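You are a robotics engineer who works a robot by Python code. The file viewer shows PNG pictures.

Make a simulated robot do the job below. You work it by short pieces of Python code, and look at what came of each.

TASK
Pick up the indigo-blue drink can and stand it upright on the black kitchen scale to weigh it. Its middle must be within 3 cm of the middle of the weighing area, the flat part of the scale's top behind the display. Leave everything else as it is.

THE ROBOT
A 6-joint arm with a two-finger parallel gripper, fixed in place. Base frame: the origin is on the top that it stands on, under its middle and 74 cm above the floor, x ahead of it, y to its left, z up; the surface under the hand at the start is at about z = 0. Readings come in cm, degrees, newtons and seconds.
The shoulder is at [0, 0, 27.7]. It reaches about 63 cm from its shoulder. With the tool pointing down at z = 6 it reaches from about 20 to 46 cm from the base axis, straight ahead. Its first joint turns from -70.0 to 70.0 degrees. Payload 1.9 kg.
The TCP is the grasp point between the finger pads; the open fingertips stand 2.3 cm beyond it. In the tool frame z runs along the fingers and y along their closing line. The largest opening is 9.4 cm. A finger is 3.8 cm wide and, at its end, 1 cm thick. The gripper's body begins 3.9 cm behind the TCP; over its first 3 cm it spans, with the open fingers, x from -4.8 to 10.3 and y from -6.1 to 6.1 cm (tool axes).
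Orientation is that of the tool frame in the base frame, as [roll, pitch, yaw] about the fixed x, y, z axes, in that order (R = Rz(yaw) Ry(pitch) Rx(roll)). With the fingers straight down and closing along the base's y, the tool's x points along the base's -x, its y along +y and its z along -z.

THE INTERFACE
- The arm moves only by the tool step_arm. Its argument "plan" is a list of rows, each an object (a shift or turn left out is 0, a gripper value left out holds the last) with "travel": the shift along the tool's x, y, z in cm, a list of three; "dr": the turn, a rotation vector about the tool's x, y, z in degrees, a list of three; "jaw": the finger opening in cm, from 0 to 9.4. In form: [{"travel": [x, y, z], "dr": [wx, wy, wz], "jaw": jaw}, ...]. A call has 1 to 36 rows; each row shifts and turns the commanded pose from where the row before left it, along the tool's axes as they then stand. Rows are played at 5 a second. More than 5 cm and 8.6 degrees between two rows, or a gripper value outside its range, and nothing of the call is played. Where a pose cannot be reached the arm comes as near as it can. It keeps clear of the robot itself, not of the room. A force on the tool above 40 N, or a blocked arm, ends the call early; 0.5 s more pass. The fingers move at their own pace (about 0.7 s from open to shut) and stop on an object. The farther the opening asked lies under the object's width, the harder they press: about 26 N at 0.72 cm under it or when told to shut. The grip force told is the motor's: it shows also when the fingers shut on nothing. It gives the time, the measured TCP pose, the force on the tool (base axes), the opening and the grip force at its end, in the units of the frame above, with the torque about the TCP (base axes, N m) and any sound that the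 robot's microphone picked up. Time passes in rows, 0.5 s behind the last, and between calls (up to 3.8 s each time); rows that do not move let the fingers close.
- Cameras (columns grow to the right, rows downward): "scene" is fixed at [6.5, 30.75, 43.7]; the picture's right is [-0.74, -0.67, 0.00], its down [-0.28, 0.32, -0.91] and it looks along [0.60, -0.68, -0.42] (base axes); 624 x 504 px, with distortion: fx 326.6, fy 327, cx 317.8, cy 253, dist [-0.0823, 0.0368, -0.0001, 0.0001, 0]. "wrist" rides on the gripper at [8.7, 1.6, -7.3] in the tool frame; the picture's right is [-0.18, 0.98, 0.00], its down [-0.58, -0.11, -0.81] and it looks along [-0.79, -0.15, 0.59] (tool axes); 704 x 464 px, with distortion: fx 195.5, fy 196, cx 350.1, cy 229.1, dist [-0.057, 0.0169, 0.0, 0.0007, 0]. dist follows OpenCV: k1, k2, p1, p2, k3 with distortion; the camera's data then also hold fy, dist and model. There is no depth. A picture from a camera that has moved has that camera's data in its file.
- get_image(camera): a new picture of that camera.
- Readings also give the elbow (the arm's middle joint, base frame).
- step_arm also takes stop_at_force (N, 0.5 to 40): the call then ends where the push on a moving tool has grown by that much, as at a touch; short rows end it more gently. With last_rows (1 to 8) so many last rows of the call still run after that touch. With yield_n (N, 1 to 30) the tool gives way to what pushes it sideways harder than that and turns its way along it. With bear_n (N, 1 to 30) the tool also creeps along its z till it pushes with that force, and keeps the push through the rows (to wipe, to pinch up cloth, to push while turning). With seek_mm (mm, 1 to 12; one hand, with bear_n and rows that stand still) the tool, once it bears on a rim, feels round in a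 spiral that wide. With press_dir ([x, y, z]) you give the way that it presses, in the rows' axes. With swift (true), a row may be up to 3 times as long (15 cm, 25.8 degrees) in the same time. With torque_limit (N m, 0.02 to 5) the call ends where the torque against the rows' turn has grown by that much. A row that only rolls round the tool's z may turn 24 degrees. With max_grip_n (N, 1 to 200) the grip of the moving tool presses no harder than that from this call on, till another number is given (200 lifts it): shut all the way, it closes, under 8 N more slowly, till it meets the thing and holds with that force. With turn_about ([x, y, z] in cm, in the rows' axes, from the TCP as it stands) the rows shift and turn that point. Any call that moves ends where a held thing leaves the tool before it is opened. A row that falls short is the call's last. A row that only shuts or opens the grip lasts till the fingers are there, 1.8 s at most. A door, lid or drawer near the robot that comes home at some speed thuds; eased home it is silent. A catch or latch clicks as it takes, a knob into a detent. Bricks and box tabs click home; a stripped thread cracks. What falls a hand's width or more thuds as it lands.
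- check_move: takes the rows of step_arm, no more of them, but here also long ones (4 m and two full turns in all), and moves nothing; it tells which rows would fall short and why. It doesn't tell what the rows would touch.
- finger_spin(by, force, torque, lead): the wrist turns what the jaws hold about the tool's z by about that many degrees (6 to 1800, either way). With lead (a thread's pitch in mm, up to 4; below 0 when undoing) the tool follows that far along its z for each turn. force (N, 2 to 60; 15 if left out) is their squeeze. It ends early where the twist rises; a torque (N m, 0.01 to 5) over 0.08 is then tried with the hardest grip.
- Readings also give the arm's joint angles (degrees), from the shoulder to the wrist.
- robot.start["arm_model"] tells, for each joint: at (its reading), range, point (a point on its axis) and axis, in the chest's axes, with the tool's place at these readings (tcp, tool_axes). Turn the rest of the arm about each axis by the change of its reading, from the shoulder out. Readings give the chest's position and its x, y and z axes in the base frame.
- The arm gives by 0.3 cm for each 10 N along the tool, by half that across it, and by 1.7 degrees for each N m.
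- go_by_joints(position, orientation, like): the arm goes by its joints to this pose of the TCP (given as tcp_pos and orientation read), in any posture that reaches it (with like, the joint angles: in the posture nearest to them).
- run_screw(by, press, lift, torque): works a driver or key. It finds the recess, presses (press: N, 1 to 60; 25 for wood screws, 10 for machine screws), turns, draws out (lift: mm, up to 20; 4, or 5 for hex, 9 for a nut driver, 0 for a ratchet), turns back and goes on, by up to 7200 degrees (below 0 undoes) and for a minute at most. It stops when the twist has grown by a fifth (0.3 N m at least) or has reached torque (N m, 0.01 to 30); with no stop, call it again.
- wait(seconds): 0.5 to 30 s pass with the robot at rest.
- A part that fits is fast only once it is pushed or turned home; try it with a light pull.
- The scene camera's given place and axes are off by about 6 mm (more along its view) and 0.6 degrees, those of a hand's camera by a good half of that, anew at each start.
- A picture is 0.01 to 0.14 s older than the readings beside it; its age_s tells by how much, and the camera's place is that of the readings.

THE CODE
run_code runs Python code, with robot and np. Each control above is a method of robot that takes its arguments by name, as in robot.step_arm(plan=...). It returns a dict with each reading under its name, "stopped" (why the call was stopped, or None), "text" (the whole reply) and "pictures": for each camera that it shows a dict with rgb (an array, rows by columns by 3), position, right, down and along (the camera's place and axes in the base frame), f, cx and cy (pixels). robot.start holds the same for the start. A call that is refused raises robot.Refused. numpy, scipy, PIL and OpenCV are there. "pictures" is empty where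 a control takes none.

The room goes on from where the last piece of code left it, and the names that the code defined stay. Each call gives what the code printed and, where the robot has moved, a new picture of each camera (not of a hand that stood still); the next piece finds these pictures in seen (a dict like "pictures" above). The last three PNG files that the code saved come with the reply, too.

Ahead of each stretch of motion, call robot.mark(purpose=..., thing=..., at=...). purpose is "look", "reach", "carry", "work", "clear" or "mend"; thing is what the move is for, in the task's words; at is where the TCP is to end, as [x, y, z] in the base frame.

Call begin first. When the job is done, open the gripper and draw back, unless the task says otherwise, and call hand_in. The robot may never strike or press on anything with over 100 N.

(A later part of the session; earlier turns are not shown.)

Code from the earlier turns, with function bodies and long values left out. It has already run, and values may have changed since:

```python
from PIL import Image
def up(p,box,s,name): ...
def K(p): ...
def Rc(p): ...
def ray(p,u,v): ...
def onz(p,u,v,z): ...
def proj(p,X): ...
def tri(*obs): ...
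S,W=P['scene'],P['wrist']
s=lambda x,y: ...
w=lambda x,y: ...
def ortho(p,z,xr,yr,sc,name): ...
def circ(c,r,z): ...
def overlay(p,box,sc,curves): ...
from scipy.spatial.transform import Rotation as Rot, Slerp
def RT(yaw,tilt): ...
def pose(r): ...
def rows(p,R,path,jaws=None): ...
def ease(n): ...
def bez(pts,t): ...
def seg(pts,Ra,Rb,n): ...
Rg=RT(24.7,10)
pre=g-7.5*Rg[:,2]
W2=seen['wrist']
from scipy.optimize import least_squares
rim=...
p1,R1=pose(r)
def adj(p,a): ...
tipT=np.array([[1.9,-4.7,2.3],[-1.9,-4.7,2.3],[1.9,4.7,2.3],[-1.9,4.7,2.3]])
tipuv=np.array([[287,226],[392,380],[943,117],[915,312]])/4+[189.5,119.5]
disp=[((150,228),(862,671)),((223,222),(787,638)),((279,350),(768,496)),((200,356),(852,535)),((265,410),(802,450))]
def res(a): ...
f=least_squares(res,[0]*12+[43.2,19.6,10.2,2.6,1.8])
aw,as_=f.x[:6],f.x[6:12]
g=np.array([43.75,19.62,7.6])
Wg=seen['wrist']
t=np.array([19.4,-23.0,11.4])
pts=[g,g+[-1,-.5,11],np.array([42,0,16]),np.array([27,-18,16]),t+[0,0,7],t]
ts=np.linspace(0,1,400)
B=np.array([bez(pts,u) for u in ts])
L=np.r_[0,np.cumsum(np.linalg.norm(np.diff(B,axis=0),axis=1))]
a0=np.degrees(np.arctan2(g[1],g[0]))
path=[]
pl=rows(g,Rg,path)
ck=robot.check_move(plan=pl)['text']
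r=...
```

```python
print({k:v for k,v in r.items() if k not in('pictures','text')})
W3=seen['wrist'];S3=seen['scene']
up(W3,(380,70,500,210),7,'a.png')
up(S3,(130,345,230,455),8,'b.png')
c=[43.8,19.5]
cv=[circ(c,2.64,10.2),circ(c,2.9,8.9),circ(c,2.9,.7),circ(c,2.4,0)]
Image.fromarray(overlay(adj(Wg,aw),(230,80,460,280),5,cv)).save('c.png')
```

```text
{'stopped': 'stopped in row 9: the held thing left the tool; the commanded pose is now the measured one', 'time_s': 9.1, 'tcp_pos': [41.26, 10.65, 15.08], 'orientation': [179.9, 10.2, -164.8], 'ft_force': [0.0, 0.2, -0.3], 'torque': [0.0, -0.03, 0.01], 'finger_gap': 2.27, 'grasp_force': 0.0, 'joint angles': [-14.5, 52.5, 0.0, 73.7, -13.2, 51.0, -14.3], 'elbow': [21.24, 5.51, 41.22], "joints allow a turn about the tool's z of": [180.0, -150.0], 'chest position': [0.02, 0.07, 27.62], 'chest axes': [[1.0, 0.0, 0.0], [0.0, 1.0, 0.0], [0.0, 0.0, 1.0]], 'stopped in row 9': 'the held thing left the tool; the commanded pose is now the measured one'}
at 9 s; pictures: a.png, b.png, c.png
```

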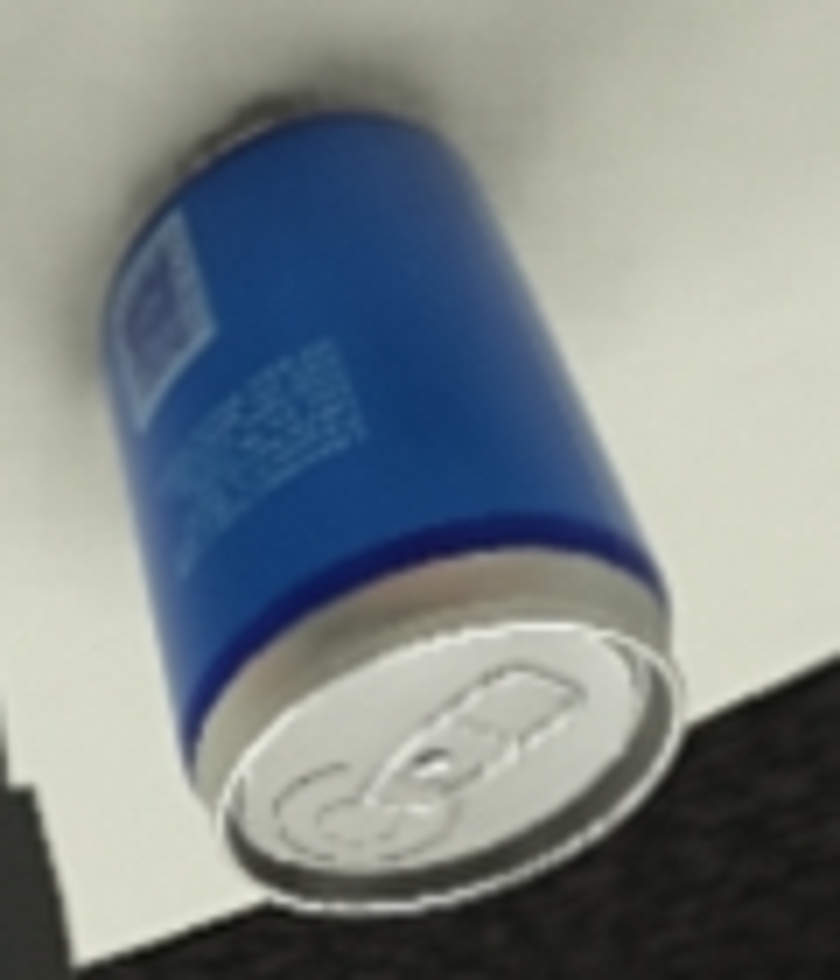

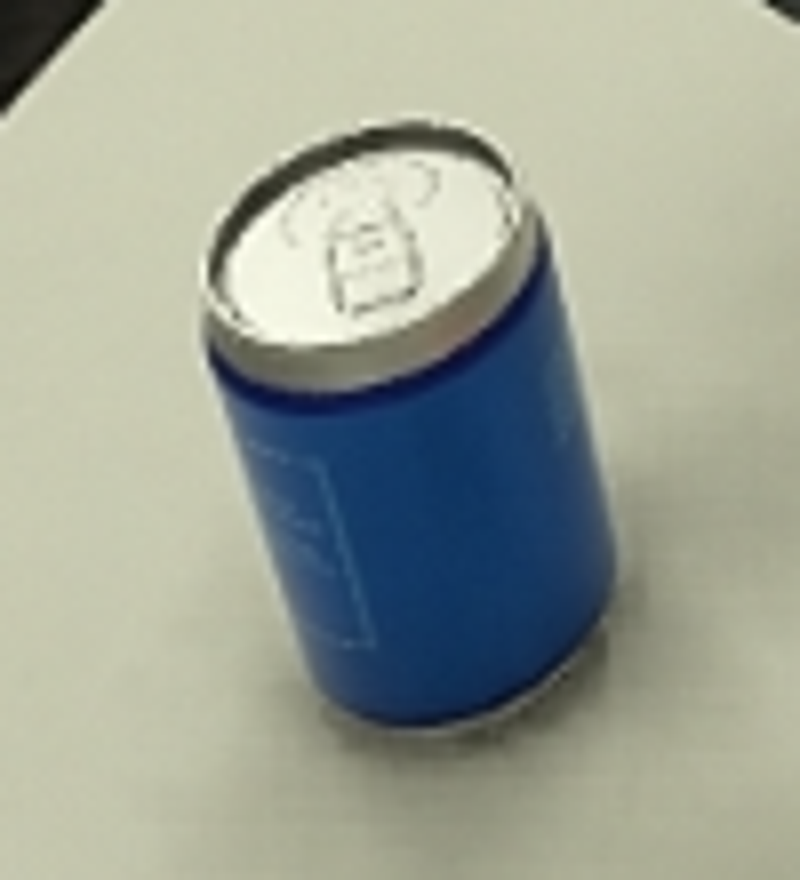

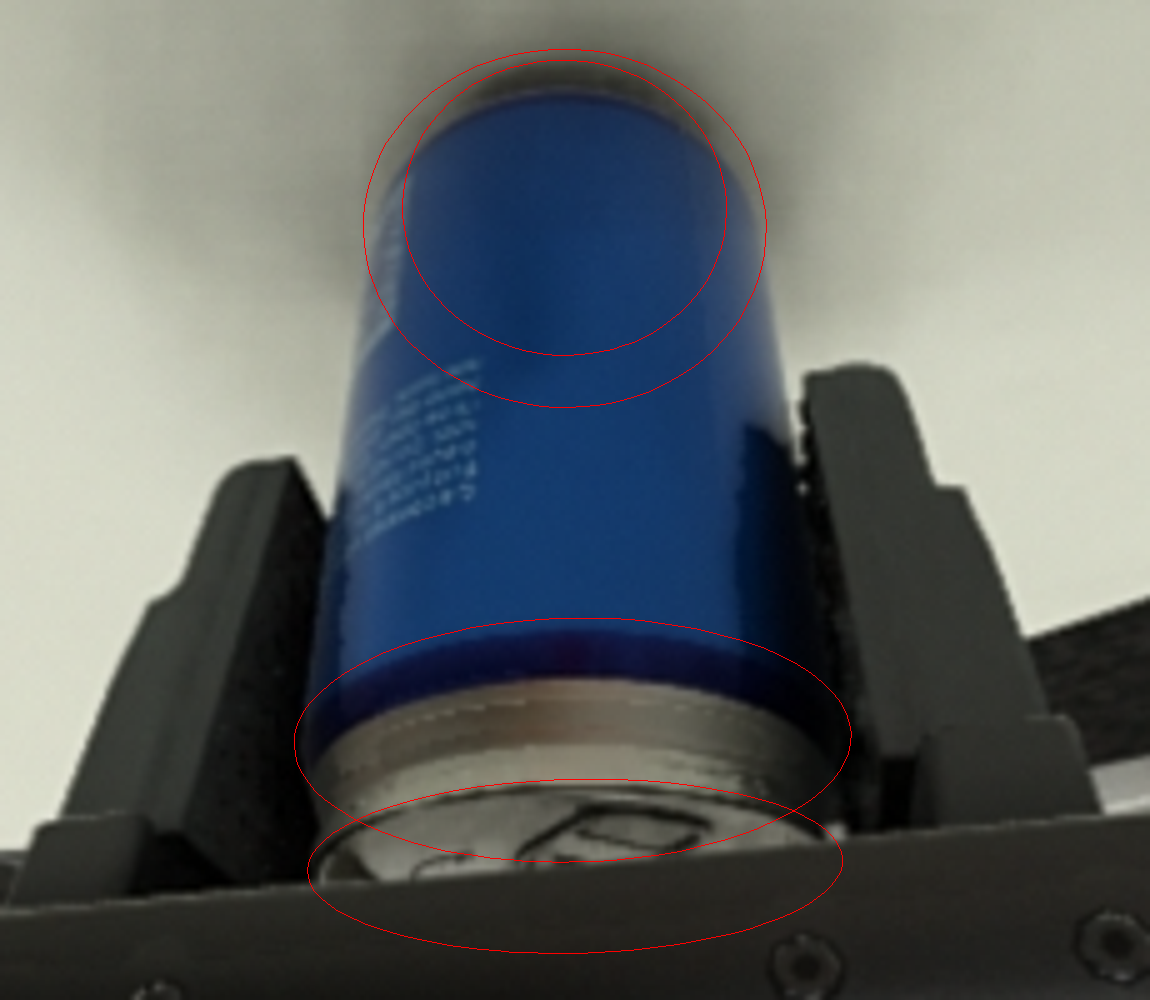

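```python
rim3=[(380+x/7-.5,70+y/7-.5) for x,y in [(215,840),(686,715),(550,619),(370,916),(400,660),(290,733),(560,858),(650,787),(650,648),(255,893)]]
W3a=adj(W3,aw);Sa=adj(S3,as_)
for z in (10.0,10.2,10.4):
    q=np.array([onz(W3a,u,v,z)[:2] for u,v in rim3])
    f=least_squares(lambda a:np.linalg.norm(q-a[:2],axis=1)-a[2],[43,20,2.6]);print(z,f.x.round(2),np.abs(f.fun).max().round(2),onz(Sa,172+27/8,374.9-11/8,z).round(2),onz(Sa,172,374.9,z).round(2))
```

```text
10.0 [44.39 19.48  2.73] 0.15 [44.11 19.18 10.  ] [44.21 19.62 10.  ]
10.2 [44.15 19.3   2.68] 0.15 [43.89 19.24 10.2 ] [43.99 19.69 10.2 ]
10.4 [43.92 19.13  2.63] 0.15 [43.67 19.31 10.4 ] [43.77 19.75 10.4 ]
at 9 s; pictures: none, as the robot has not moved
```

```python
pn,Rn=pose(r)
g=np.array([43.9,19.3,7.35]);yg=23.9;Rg=RT(yg,10);pre=g-6*Rg[:,2]
B=np.array([bez([pn,pn+[.3,4,1.5],pre-4.5*Rg[:,2],pre],u) for u in np.linspace(0,1,200)]+[pre+(g-pre)*u for u in np.linspace(0,1,100)[1:]])
L=np.r_[0,np.cumsum(np.linalg.norm(np.diff(B,axis=0),axis=1))]
sl=Slerp([0,1],Rot.from_matrix([Rn,Rg]))
path=[(np.array([np.interp(e*L[-1],L,B[:,i]) for i in range(3)]),sl(min(1,e*L[-1]/L[170])).as_matrix()) for e in ease(16)]
print(np.array([q for q,_ in path]).round(1))
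pl=rows(pn,Rn,path,9.4)+[{'jaw':9.4},{'jaw':0}]
ck=robot.check_move(plan=pl)['text'];print(ck)
if ck.startswith('every'):
    robot.mark(purpose='mend',thing='indigo-blue drink can',at=g.tolist())
    r=robot.step_arm(plan=pl,max_grip_n=200);print(r['text'])
```

```text
[[41.3 10.8 15.1]
 [41.3 11.3 15.3]
 [41.4 12.1 15.6]
 [41.5 13.1 15.9]
 [41.6 14.3 16.2]
 [41.9 15.6 16.4]
 [42.2 17.1 16.2]
 [42.5 18.3 15.3]
 [42.8 18.8 13.9]
 [43.1 18.9 12.5]
 [43.3 19.  11.1]
 [43.5 19.1  9.9]
 [43.7 19.2  8.8]
 [43.8 19.3  8. ]
 [43.9 19.3  7.5]
 [43.9 19.3  7.4]]
every row is in reach
time_s: 14.3
tcp_pos: [43.96, 19.36, 7.39]
orientation: [-179.9, 9.7, -156.1]
ft_force: [-0.5, -1.1, 0.9]
mean force: [-0.02, -0.06, -0.08]
torque: [-0.02, 0.0, 0.02]
finger_gap: 5.74
grasp_force: 25.8
joint angles: [-23.9, 79.4, 0.0, 35.3, -17.9, 65.1, -17.6]
elbow: [23.6, 10.31, 29.96]
joints allow a turn about the tool's z of: [190.0, -150.0]
chest position: [0.02, 0.07, 27.62]
chest axes: [[1.0, 0.0, 0.0], [0.0, 1.0, 0.0], [0.0, 0.0, 1.0]]
at 14 s; pictures: scene, wrist
```

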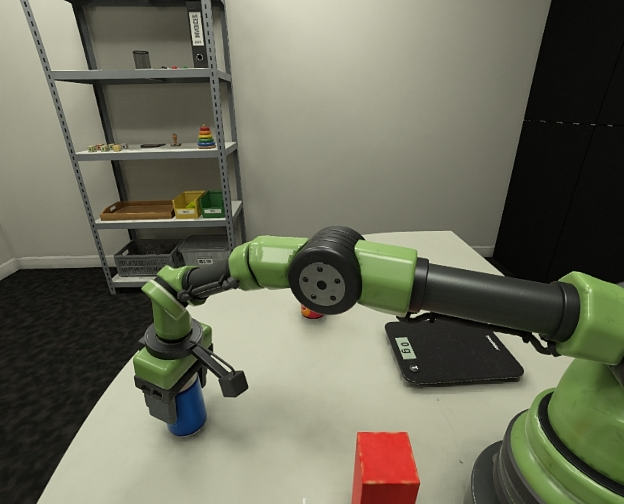

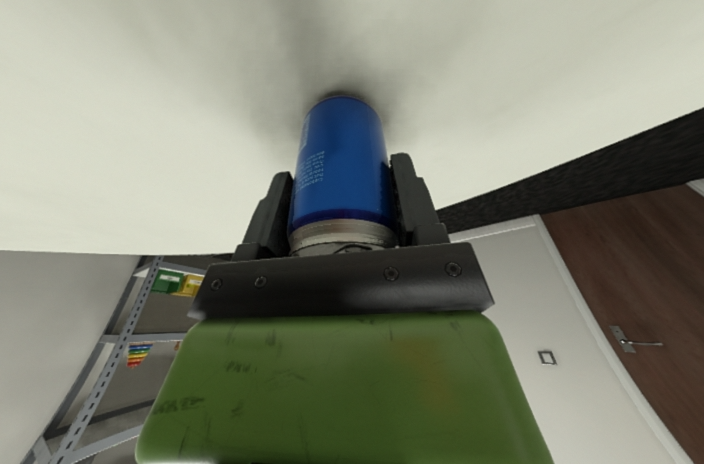

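```python
Wg2=seen['wrist']
g2=g+[0,0,2]
pl=rows(g,Rg,seg([g,g2],Rg,Rg,5),0)+[{'jaw':0}]*3
robot.mark(purpose='carry',thing='indigo-blue drink can',at=[19.4,-23.0,9.3])
r=robot.step_arm(plan=pl);print(r['text'])
Wl=robot.get_image(camera='wrist')['pictures']['wrist']
Image.fromarray(np.hstack([overlay(p,(270,80,420,280),4,[]) for p in (Wg2,Wl)])).save('a.png')
```

```text
time_s: 16.0
tcp_pos: [43.92, 19.27, 9.42]
orientation: [-179.9, 9.7, -156.1]
ft_force: [0.4, -0.5, -2.6]
mean force: [-0.01, 0.22, -2.35]
torque: [0.04, -0.03, 0.01]
finger_gap: 5.74
grasp_force: 26.4
joint angles: [-23.8, 75.9, 0.0, 37.6, -18.4, 66.6, -18.1]
elbow: [23.25, 10.26, 32.06]
joints allow a turn about the tool's z of: [190.0, -150.0]
chest position: [0.02, 0.07, 27.62]
chest axes: [[1.0, 0.0, 0.0], [0.0, 1.0, 0.0], [0.0, 0.0, 1.0]]
at 16 s; pictures: scene, wrist, a.png
```

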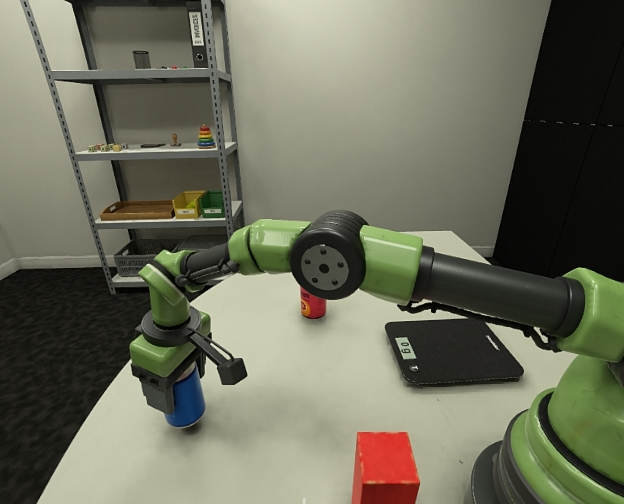

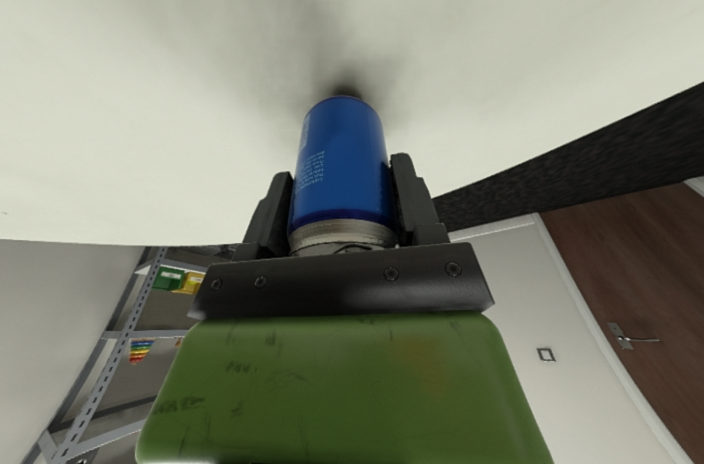

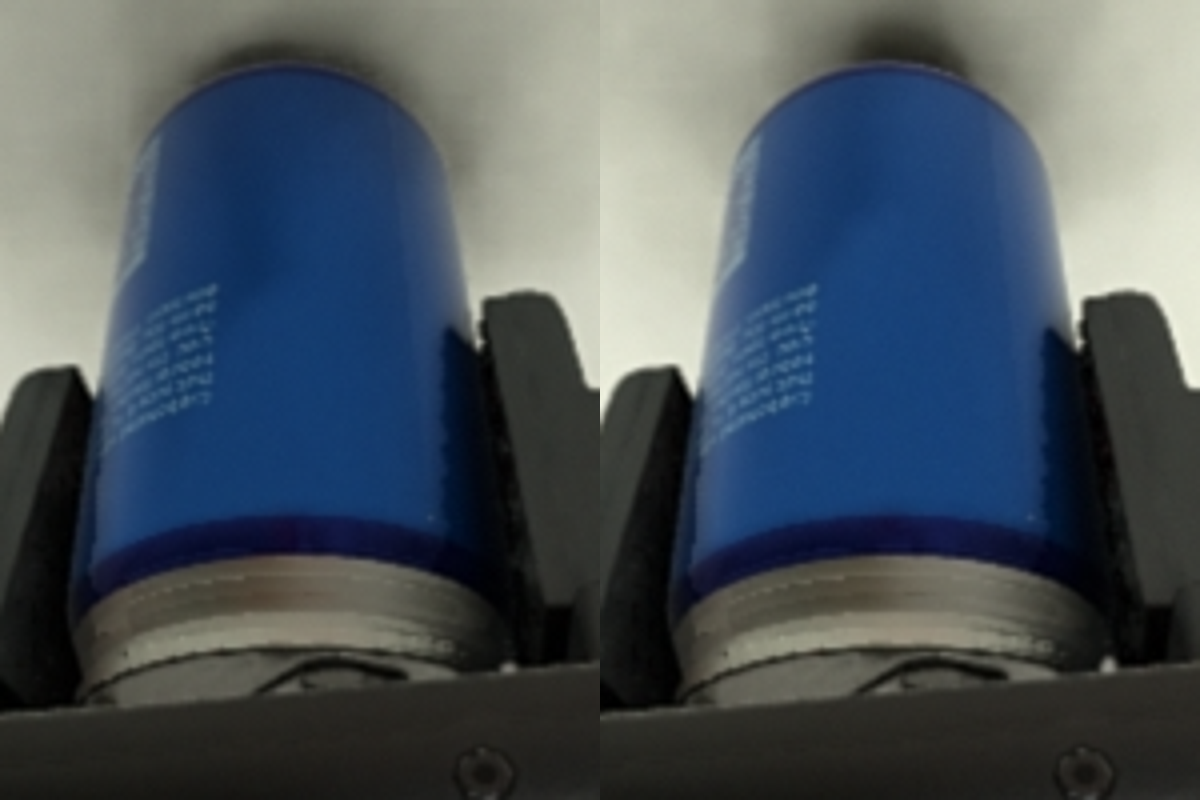

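```python
t=np.array([19.4,-23.0,11.0])
pts=[g2,np.array([43,15,12.6]),np.array([40,0,12]),np.array([30,-15,12]),t+[2,1.8,1.6],t]
ts=np.linspace(0,1,400);B=np.array([bez(pts,u) for u in ts]);L=np.r_[0,np.cumsum(np.linalg.norm(np.diff(B,axis=0),axis=1))]
a0=np.degrees(np.arctan2(g[1],g[0]))
path=[]
for e in ease(26):
    q=bez(pts,np.interp(e*L[-1],L,ts));path.append((q,RT(yg+np.degrees(np.arctan2(q[1],q[0]))-a0,10)))
pl=rows(g2,Rg,path,0)
print(max(np.linalg.norm(x['travel']) for x in pl),max(np.linalg.norm(x['dr']) for x in pl))
ck=robot.check_move(plan=pl)['text'];print(ck)
if ck.startswith('every'):
    robot.mark(purpose='carry',thing='indigo-blue drink can',at=[19.4,-23.0,9.3])
    r=robot.step_arm(plan=pl);print(r['text']);pc,Rcmd=path[-1]
```

```text
2.891442101230274 4.651440963798826
every row is in reach
time_s: 21.6
tcp_pos: [19.38, -22.75, 10.98]
orientation: [-179.8, 9.8, 130.4]
ft_force: [-0.1, -0.2, -2.2]
torque: [-0.02, -0.01, 0.01]
finger_gap: 5.74
grasp_force: 26.5
joint angles: [49.4, 39.9, 0.0, 121.6, -4.0, 10.0, -0.7]
elbow: [12.0, -14.05, 45.65]
joints allow a turn about the tool's z of: [170.0, -170.0]
chest position: [0.02, 0.07, 27.62]
chest axes: [[1.0, 0.0, 0.0], [0.0, 1.0, 0.0], [0.0, 0.0, 1.0]]
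at 22 s; pictures: scene, wrist
```

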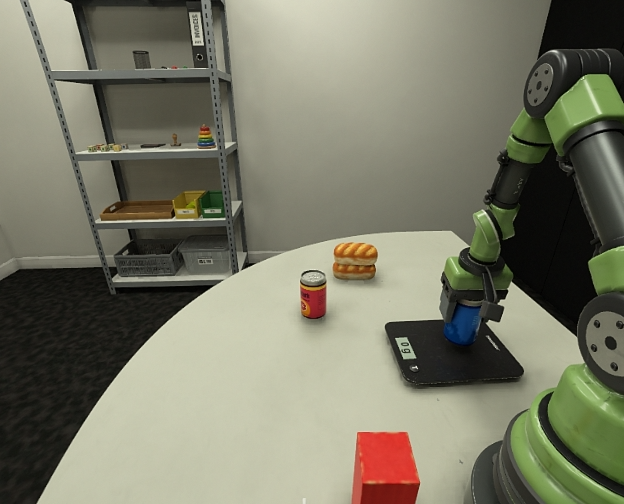

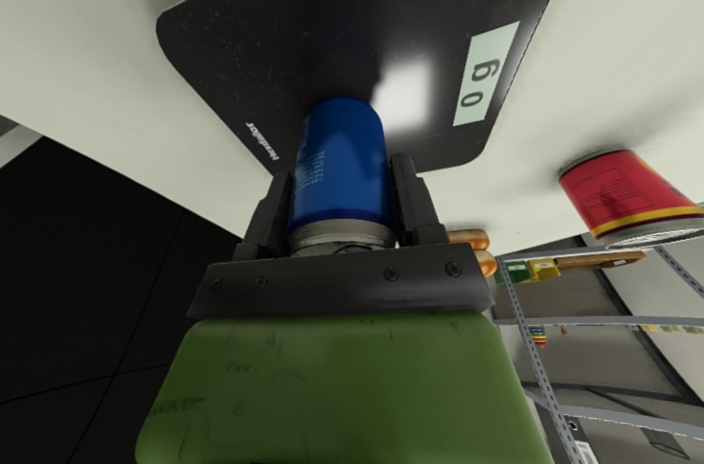

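```python
W4=adj(seen['wrist'],aw);Sa=adj(S,as_)
for A,uv in [((150,228),(484,119)),((223,222),(453,125)),((279,350),(472,36)),((200,356),(520,21))]:
    print(tri((Sa,*s(*A)[1:]),(W4,*uv)))
ortho(W4,1.9,(5,40),(-40,-5),22,'a.png')
```

```text
(array([ 30.19, -17.47,   1.51]), [0.02, 0.02])
(array([ 28.44, -19.24,   1.51]), [0.05, 0.05])
(array([ 24.13, -14.87,   1.51]), [0.13, 0.13])
(array([ 25.9 , -13.13,   1.49]), [0.07, 0.07])
at 22 s; pictures: a.png
```

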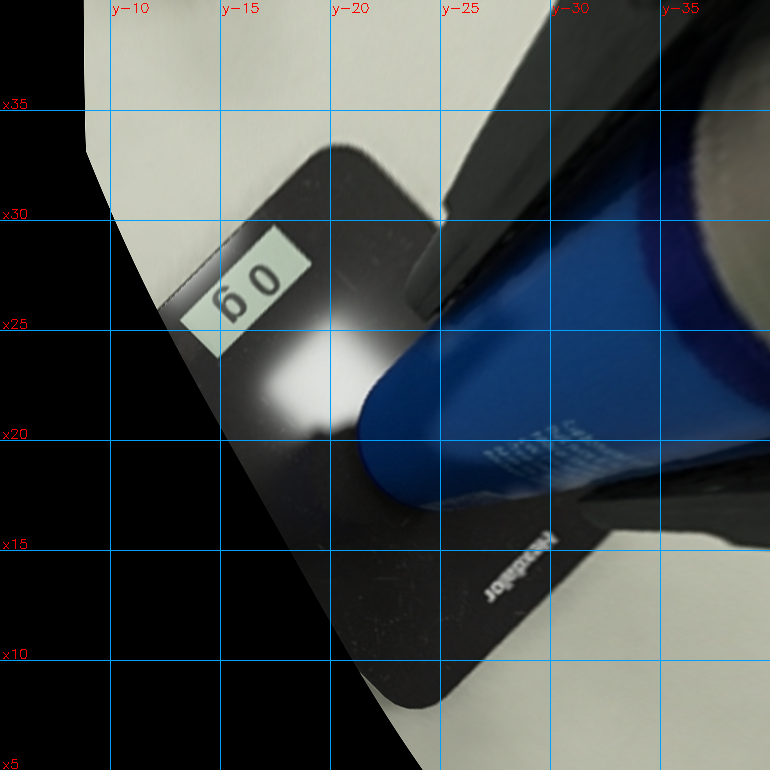

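```python
dz=np.cumsum([.4,.45,.4,.3,.2,.2,.2,.2,.2])
path=[(pc+np.array([0.1*min(1,d/1.25),-.35*min(1,d/1.25),-d]),Rcmd) for d in dz]
pl=rows(pc,Rcmd,path,0)
ck=robot.check_move(plan=pl)['text'];print(ck)
if ck.startswith('every'):
    robot.mark(purpose='carry',thing='indigo-blue drink can',at=[19.5,-23.3,9.0])
    r=robot.step_arm(plan=pl,stop_at_force=2.5);print(r['text'])
```

```text
every row is in reach
time_s: 23.7
tcp_pos: [19.52, -23.25, 9.17]
orientation: [-179.8, 9.8, 130.3]
ft_force: [0.1, -0.5, -3.0]
torque: [0.03, -0.01, 0.01]
finger_gap: 5.74
grasp_force: 26.4
joint angles: [50.0, 44.3, 0.0, 120.0, -3.0, 6.9, -0.7]
elbow: [12.84, -15.18, 44.59]
joints allow a turn about the tool's z of: [180.0, -180.0]
chest position: [0.02, 0.07, 27.62]
chest axes: [[1.0, 0.0, 0.0], [0.0, 1.0, 0.0], [0.0, 0.0, 1.0]]
stopped in row 8: the force on the tool changed by as much as was asked; the commanded pose now lies on the row's line, as far along as the tool got
at 24 s; pictures: scene, wrist
```

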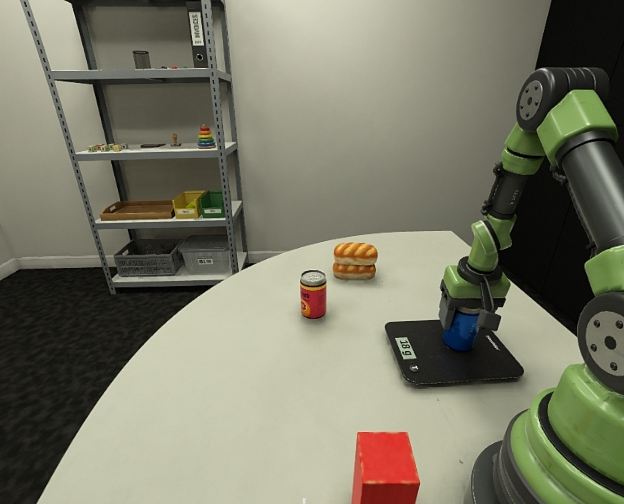

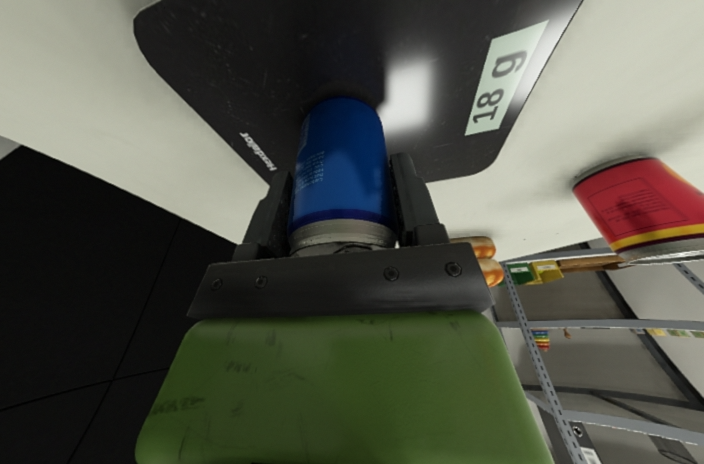

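```python
pn,Rn=pose(r)
q=pn+[0,0,-.08];e=q+[0,0,13]
pl=rows(pn,Rn,[(q,Rn)],0)+[{'jaw':0},{'jaw':9.4}]+rows(q,Rn,seg([q,e],Rn,Rn,8),9.4)
ck=robot.check_move(plan=pl)['text'];print(ck)
if ck.startswith('every'):
    robot.mark(purpose='clear',thing='indigo-blue drink can',at=e.tolist())
    r=robot.step_arm(plan=pl);print(r['text'])
    Sf=robot.get_image(camera='scene')['pictures']['scene'];Wf=robot.get_image(camera='wrist')['pictures']['wrist']
    c=[19.45,-23.45]
    cv=[circ(c,2.64,12.0),circ(c,2.87,2.5)]
    Image.fromarray(overlay(adj(Sf,as_),(370,270,540,400),6,cv)).save('a.png')
    Image.fromarray(overlay(adj(Wf,aw),(190,0,520,220),3,cv)).save('b.png')
```

```text
every row is in reach
time_s: 26.6
tcp_pos: [19.57, -23.26, 22.14]
orientation: [-179.8, 9.8, 130.3]
ft_force: [0.5, -0.3, -1.3]
torque: [-0.02, -0.06, -0.01]
finger_gap: 9.43
grasp_force: 0.0
joint angles: [50.0, 20.7, 0.0, 113.5, -11.0, 41.8, -10.9]
elbow: [7.43, -8.25, 51.03]
joints allow a turn about the tool's z of: [180.0, -160.0]
chest position: [0.02, 0.07, 27.62]
chest axes: [[1.0, 0.0, 0.0], [0.0, 1.0, 0.0], [0.0, 0.0, 1.0]]
at 27 s; pictures: scene, wrist, a.png, b.png
```

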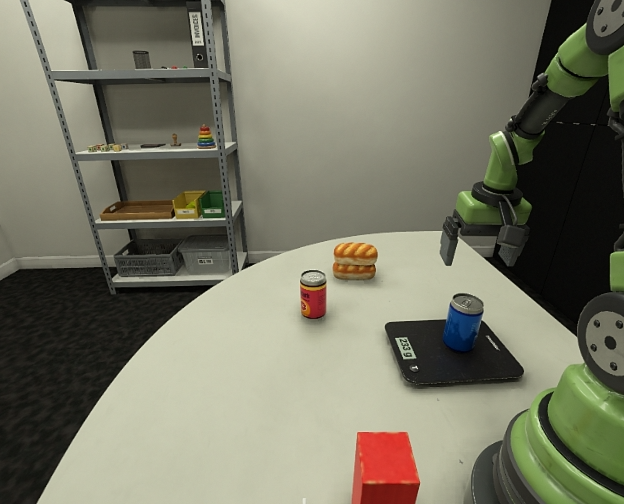

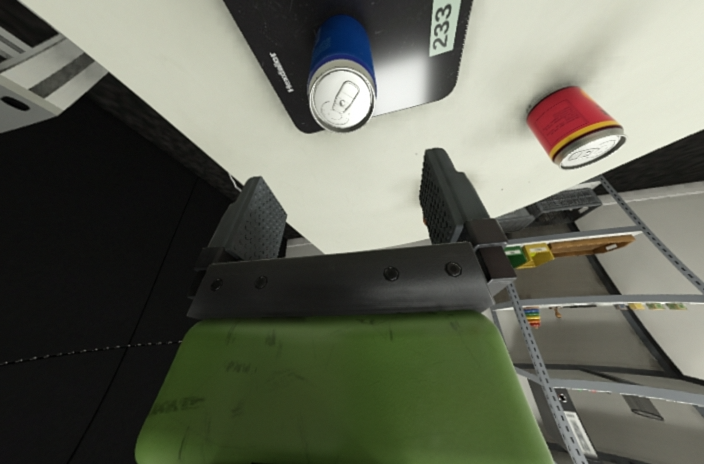

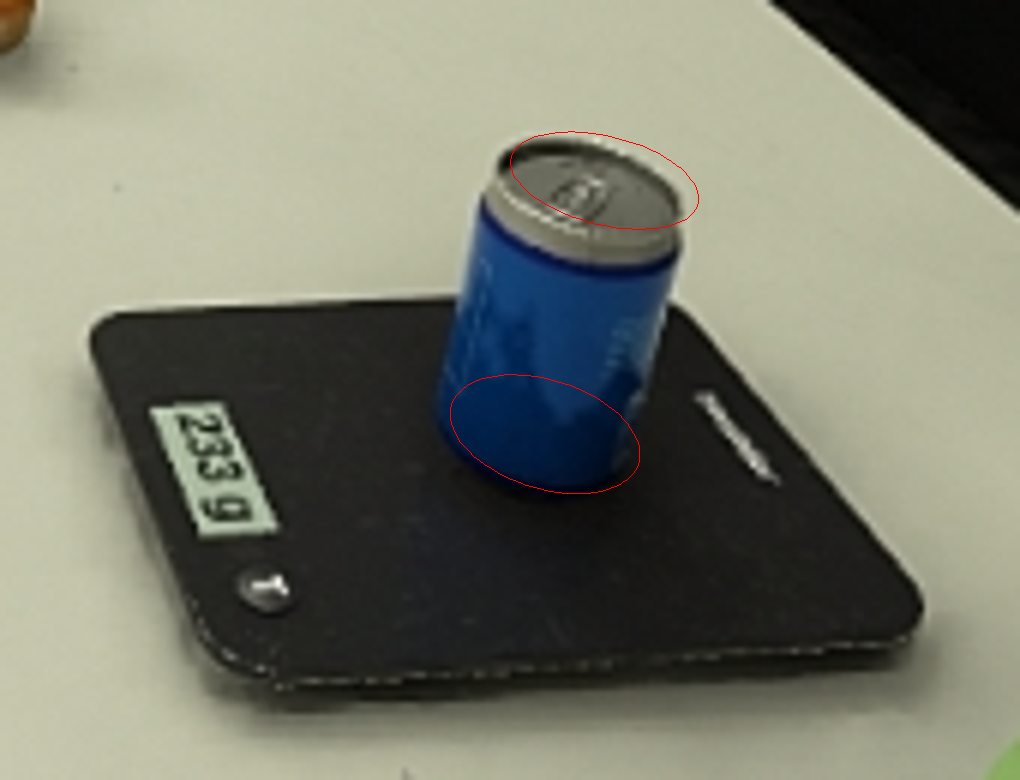

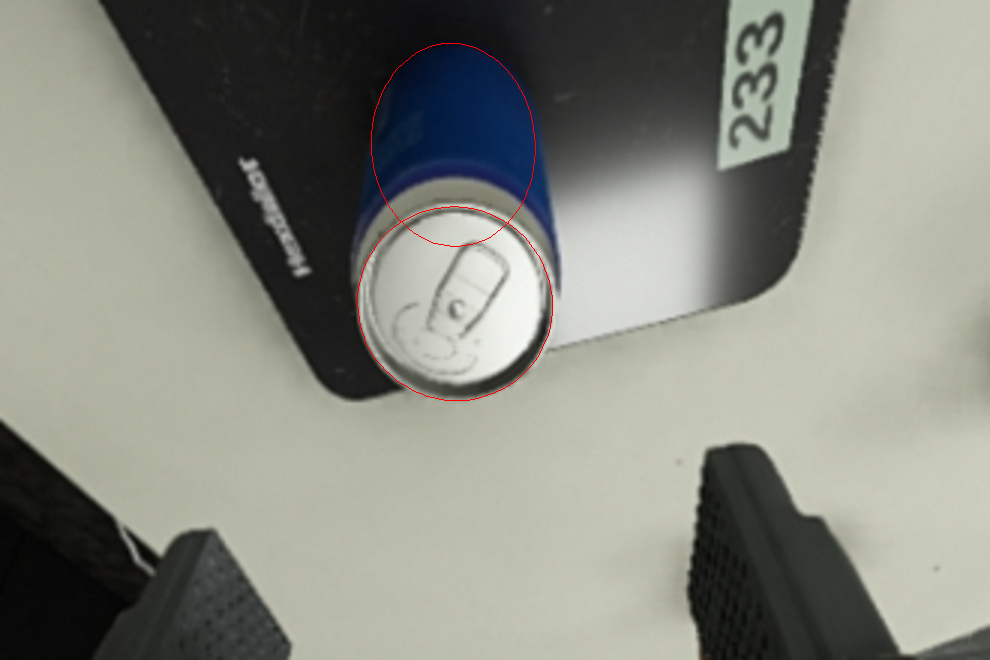

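Request:
hand_in()

```text
Handed in.
```

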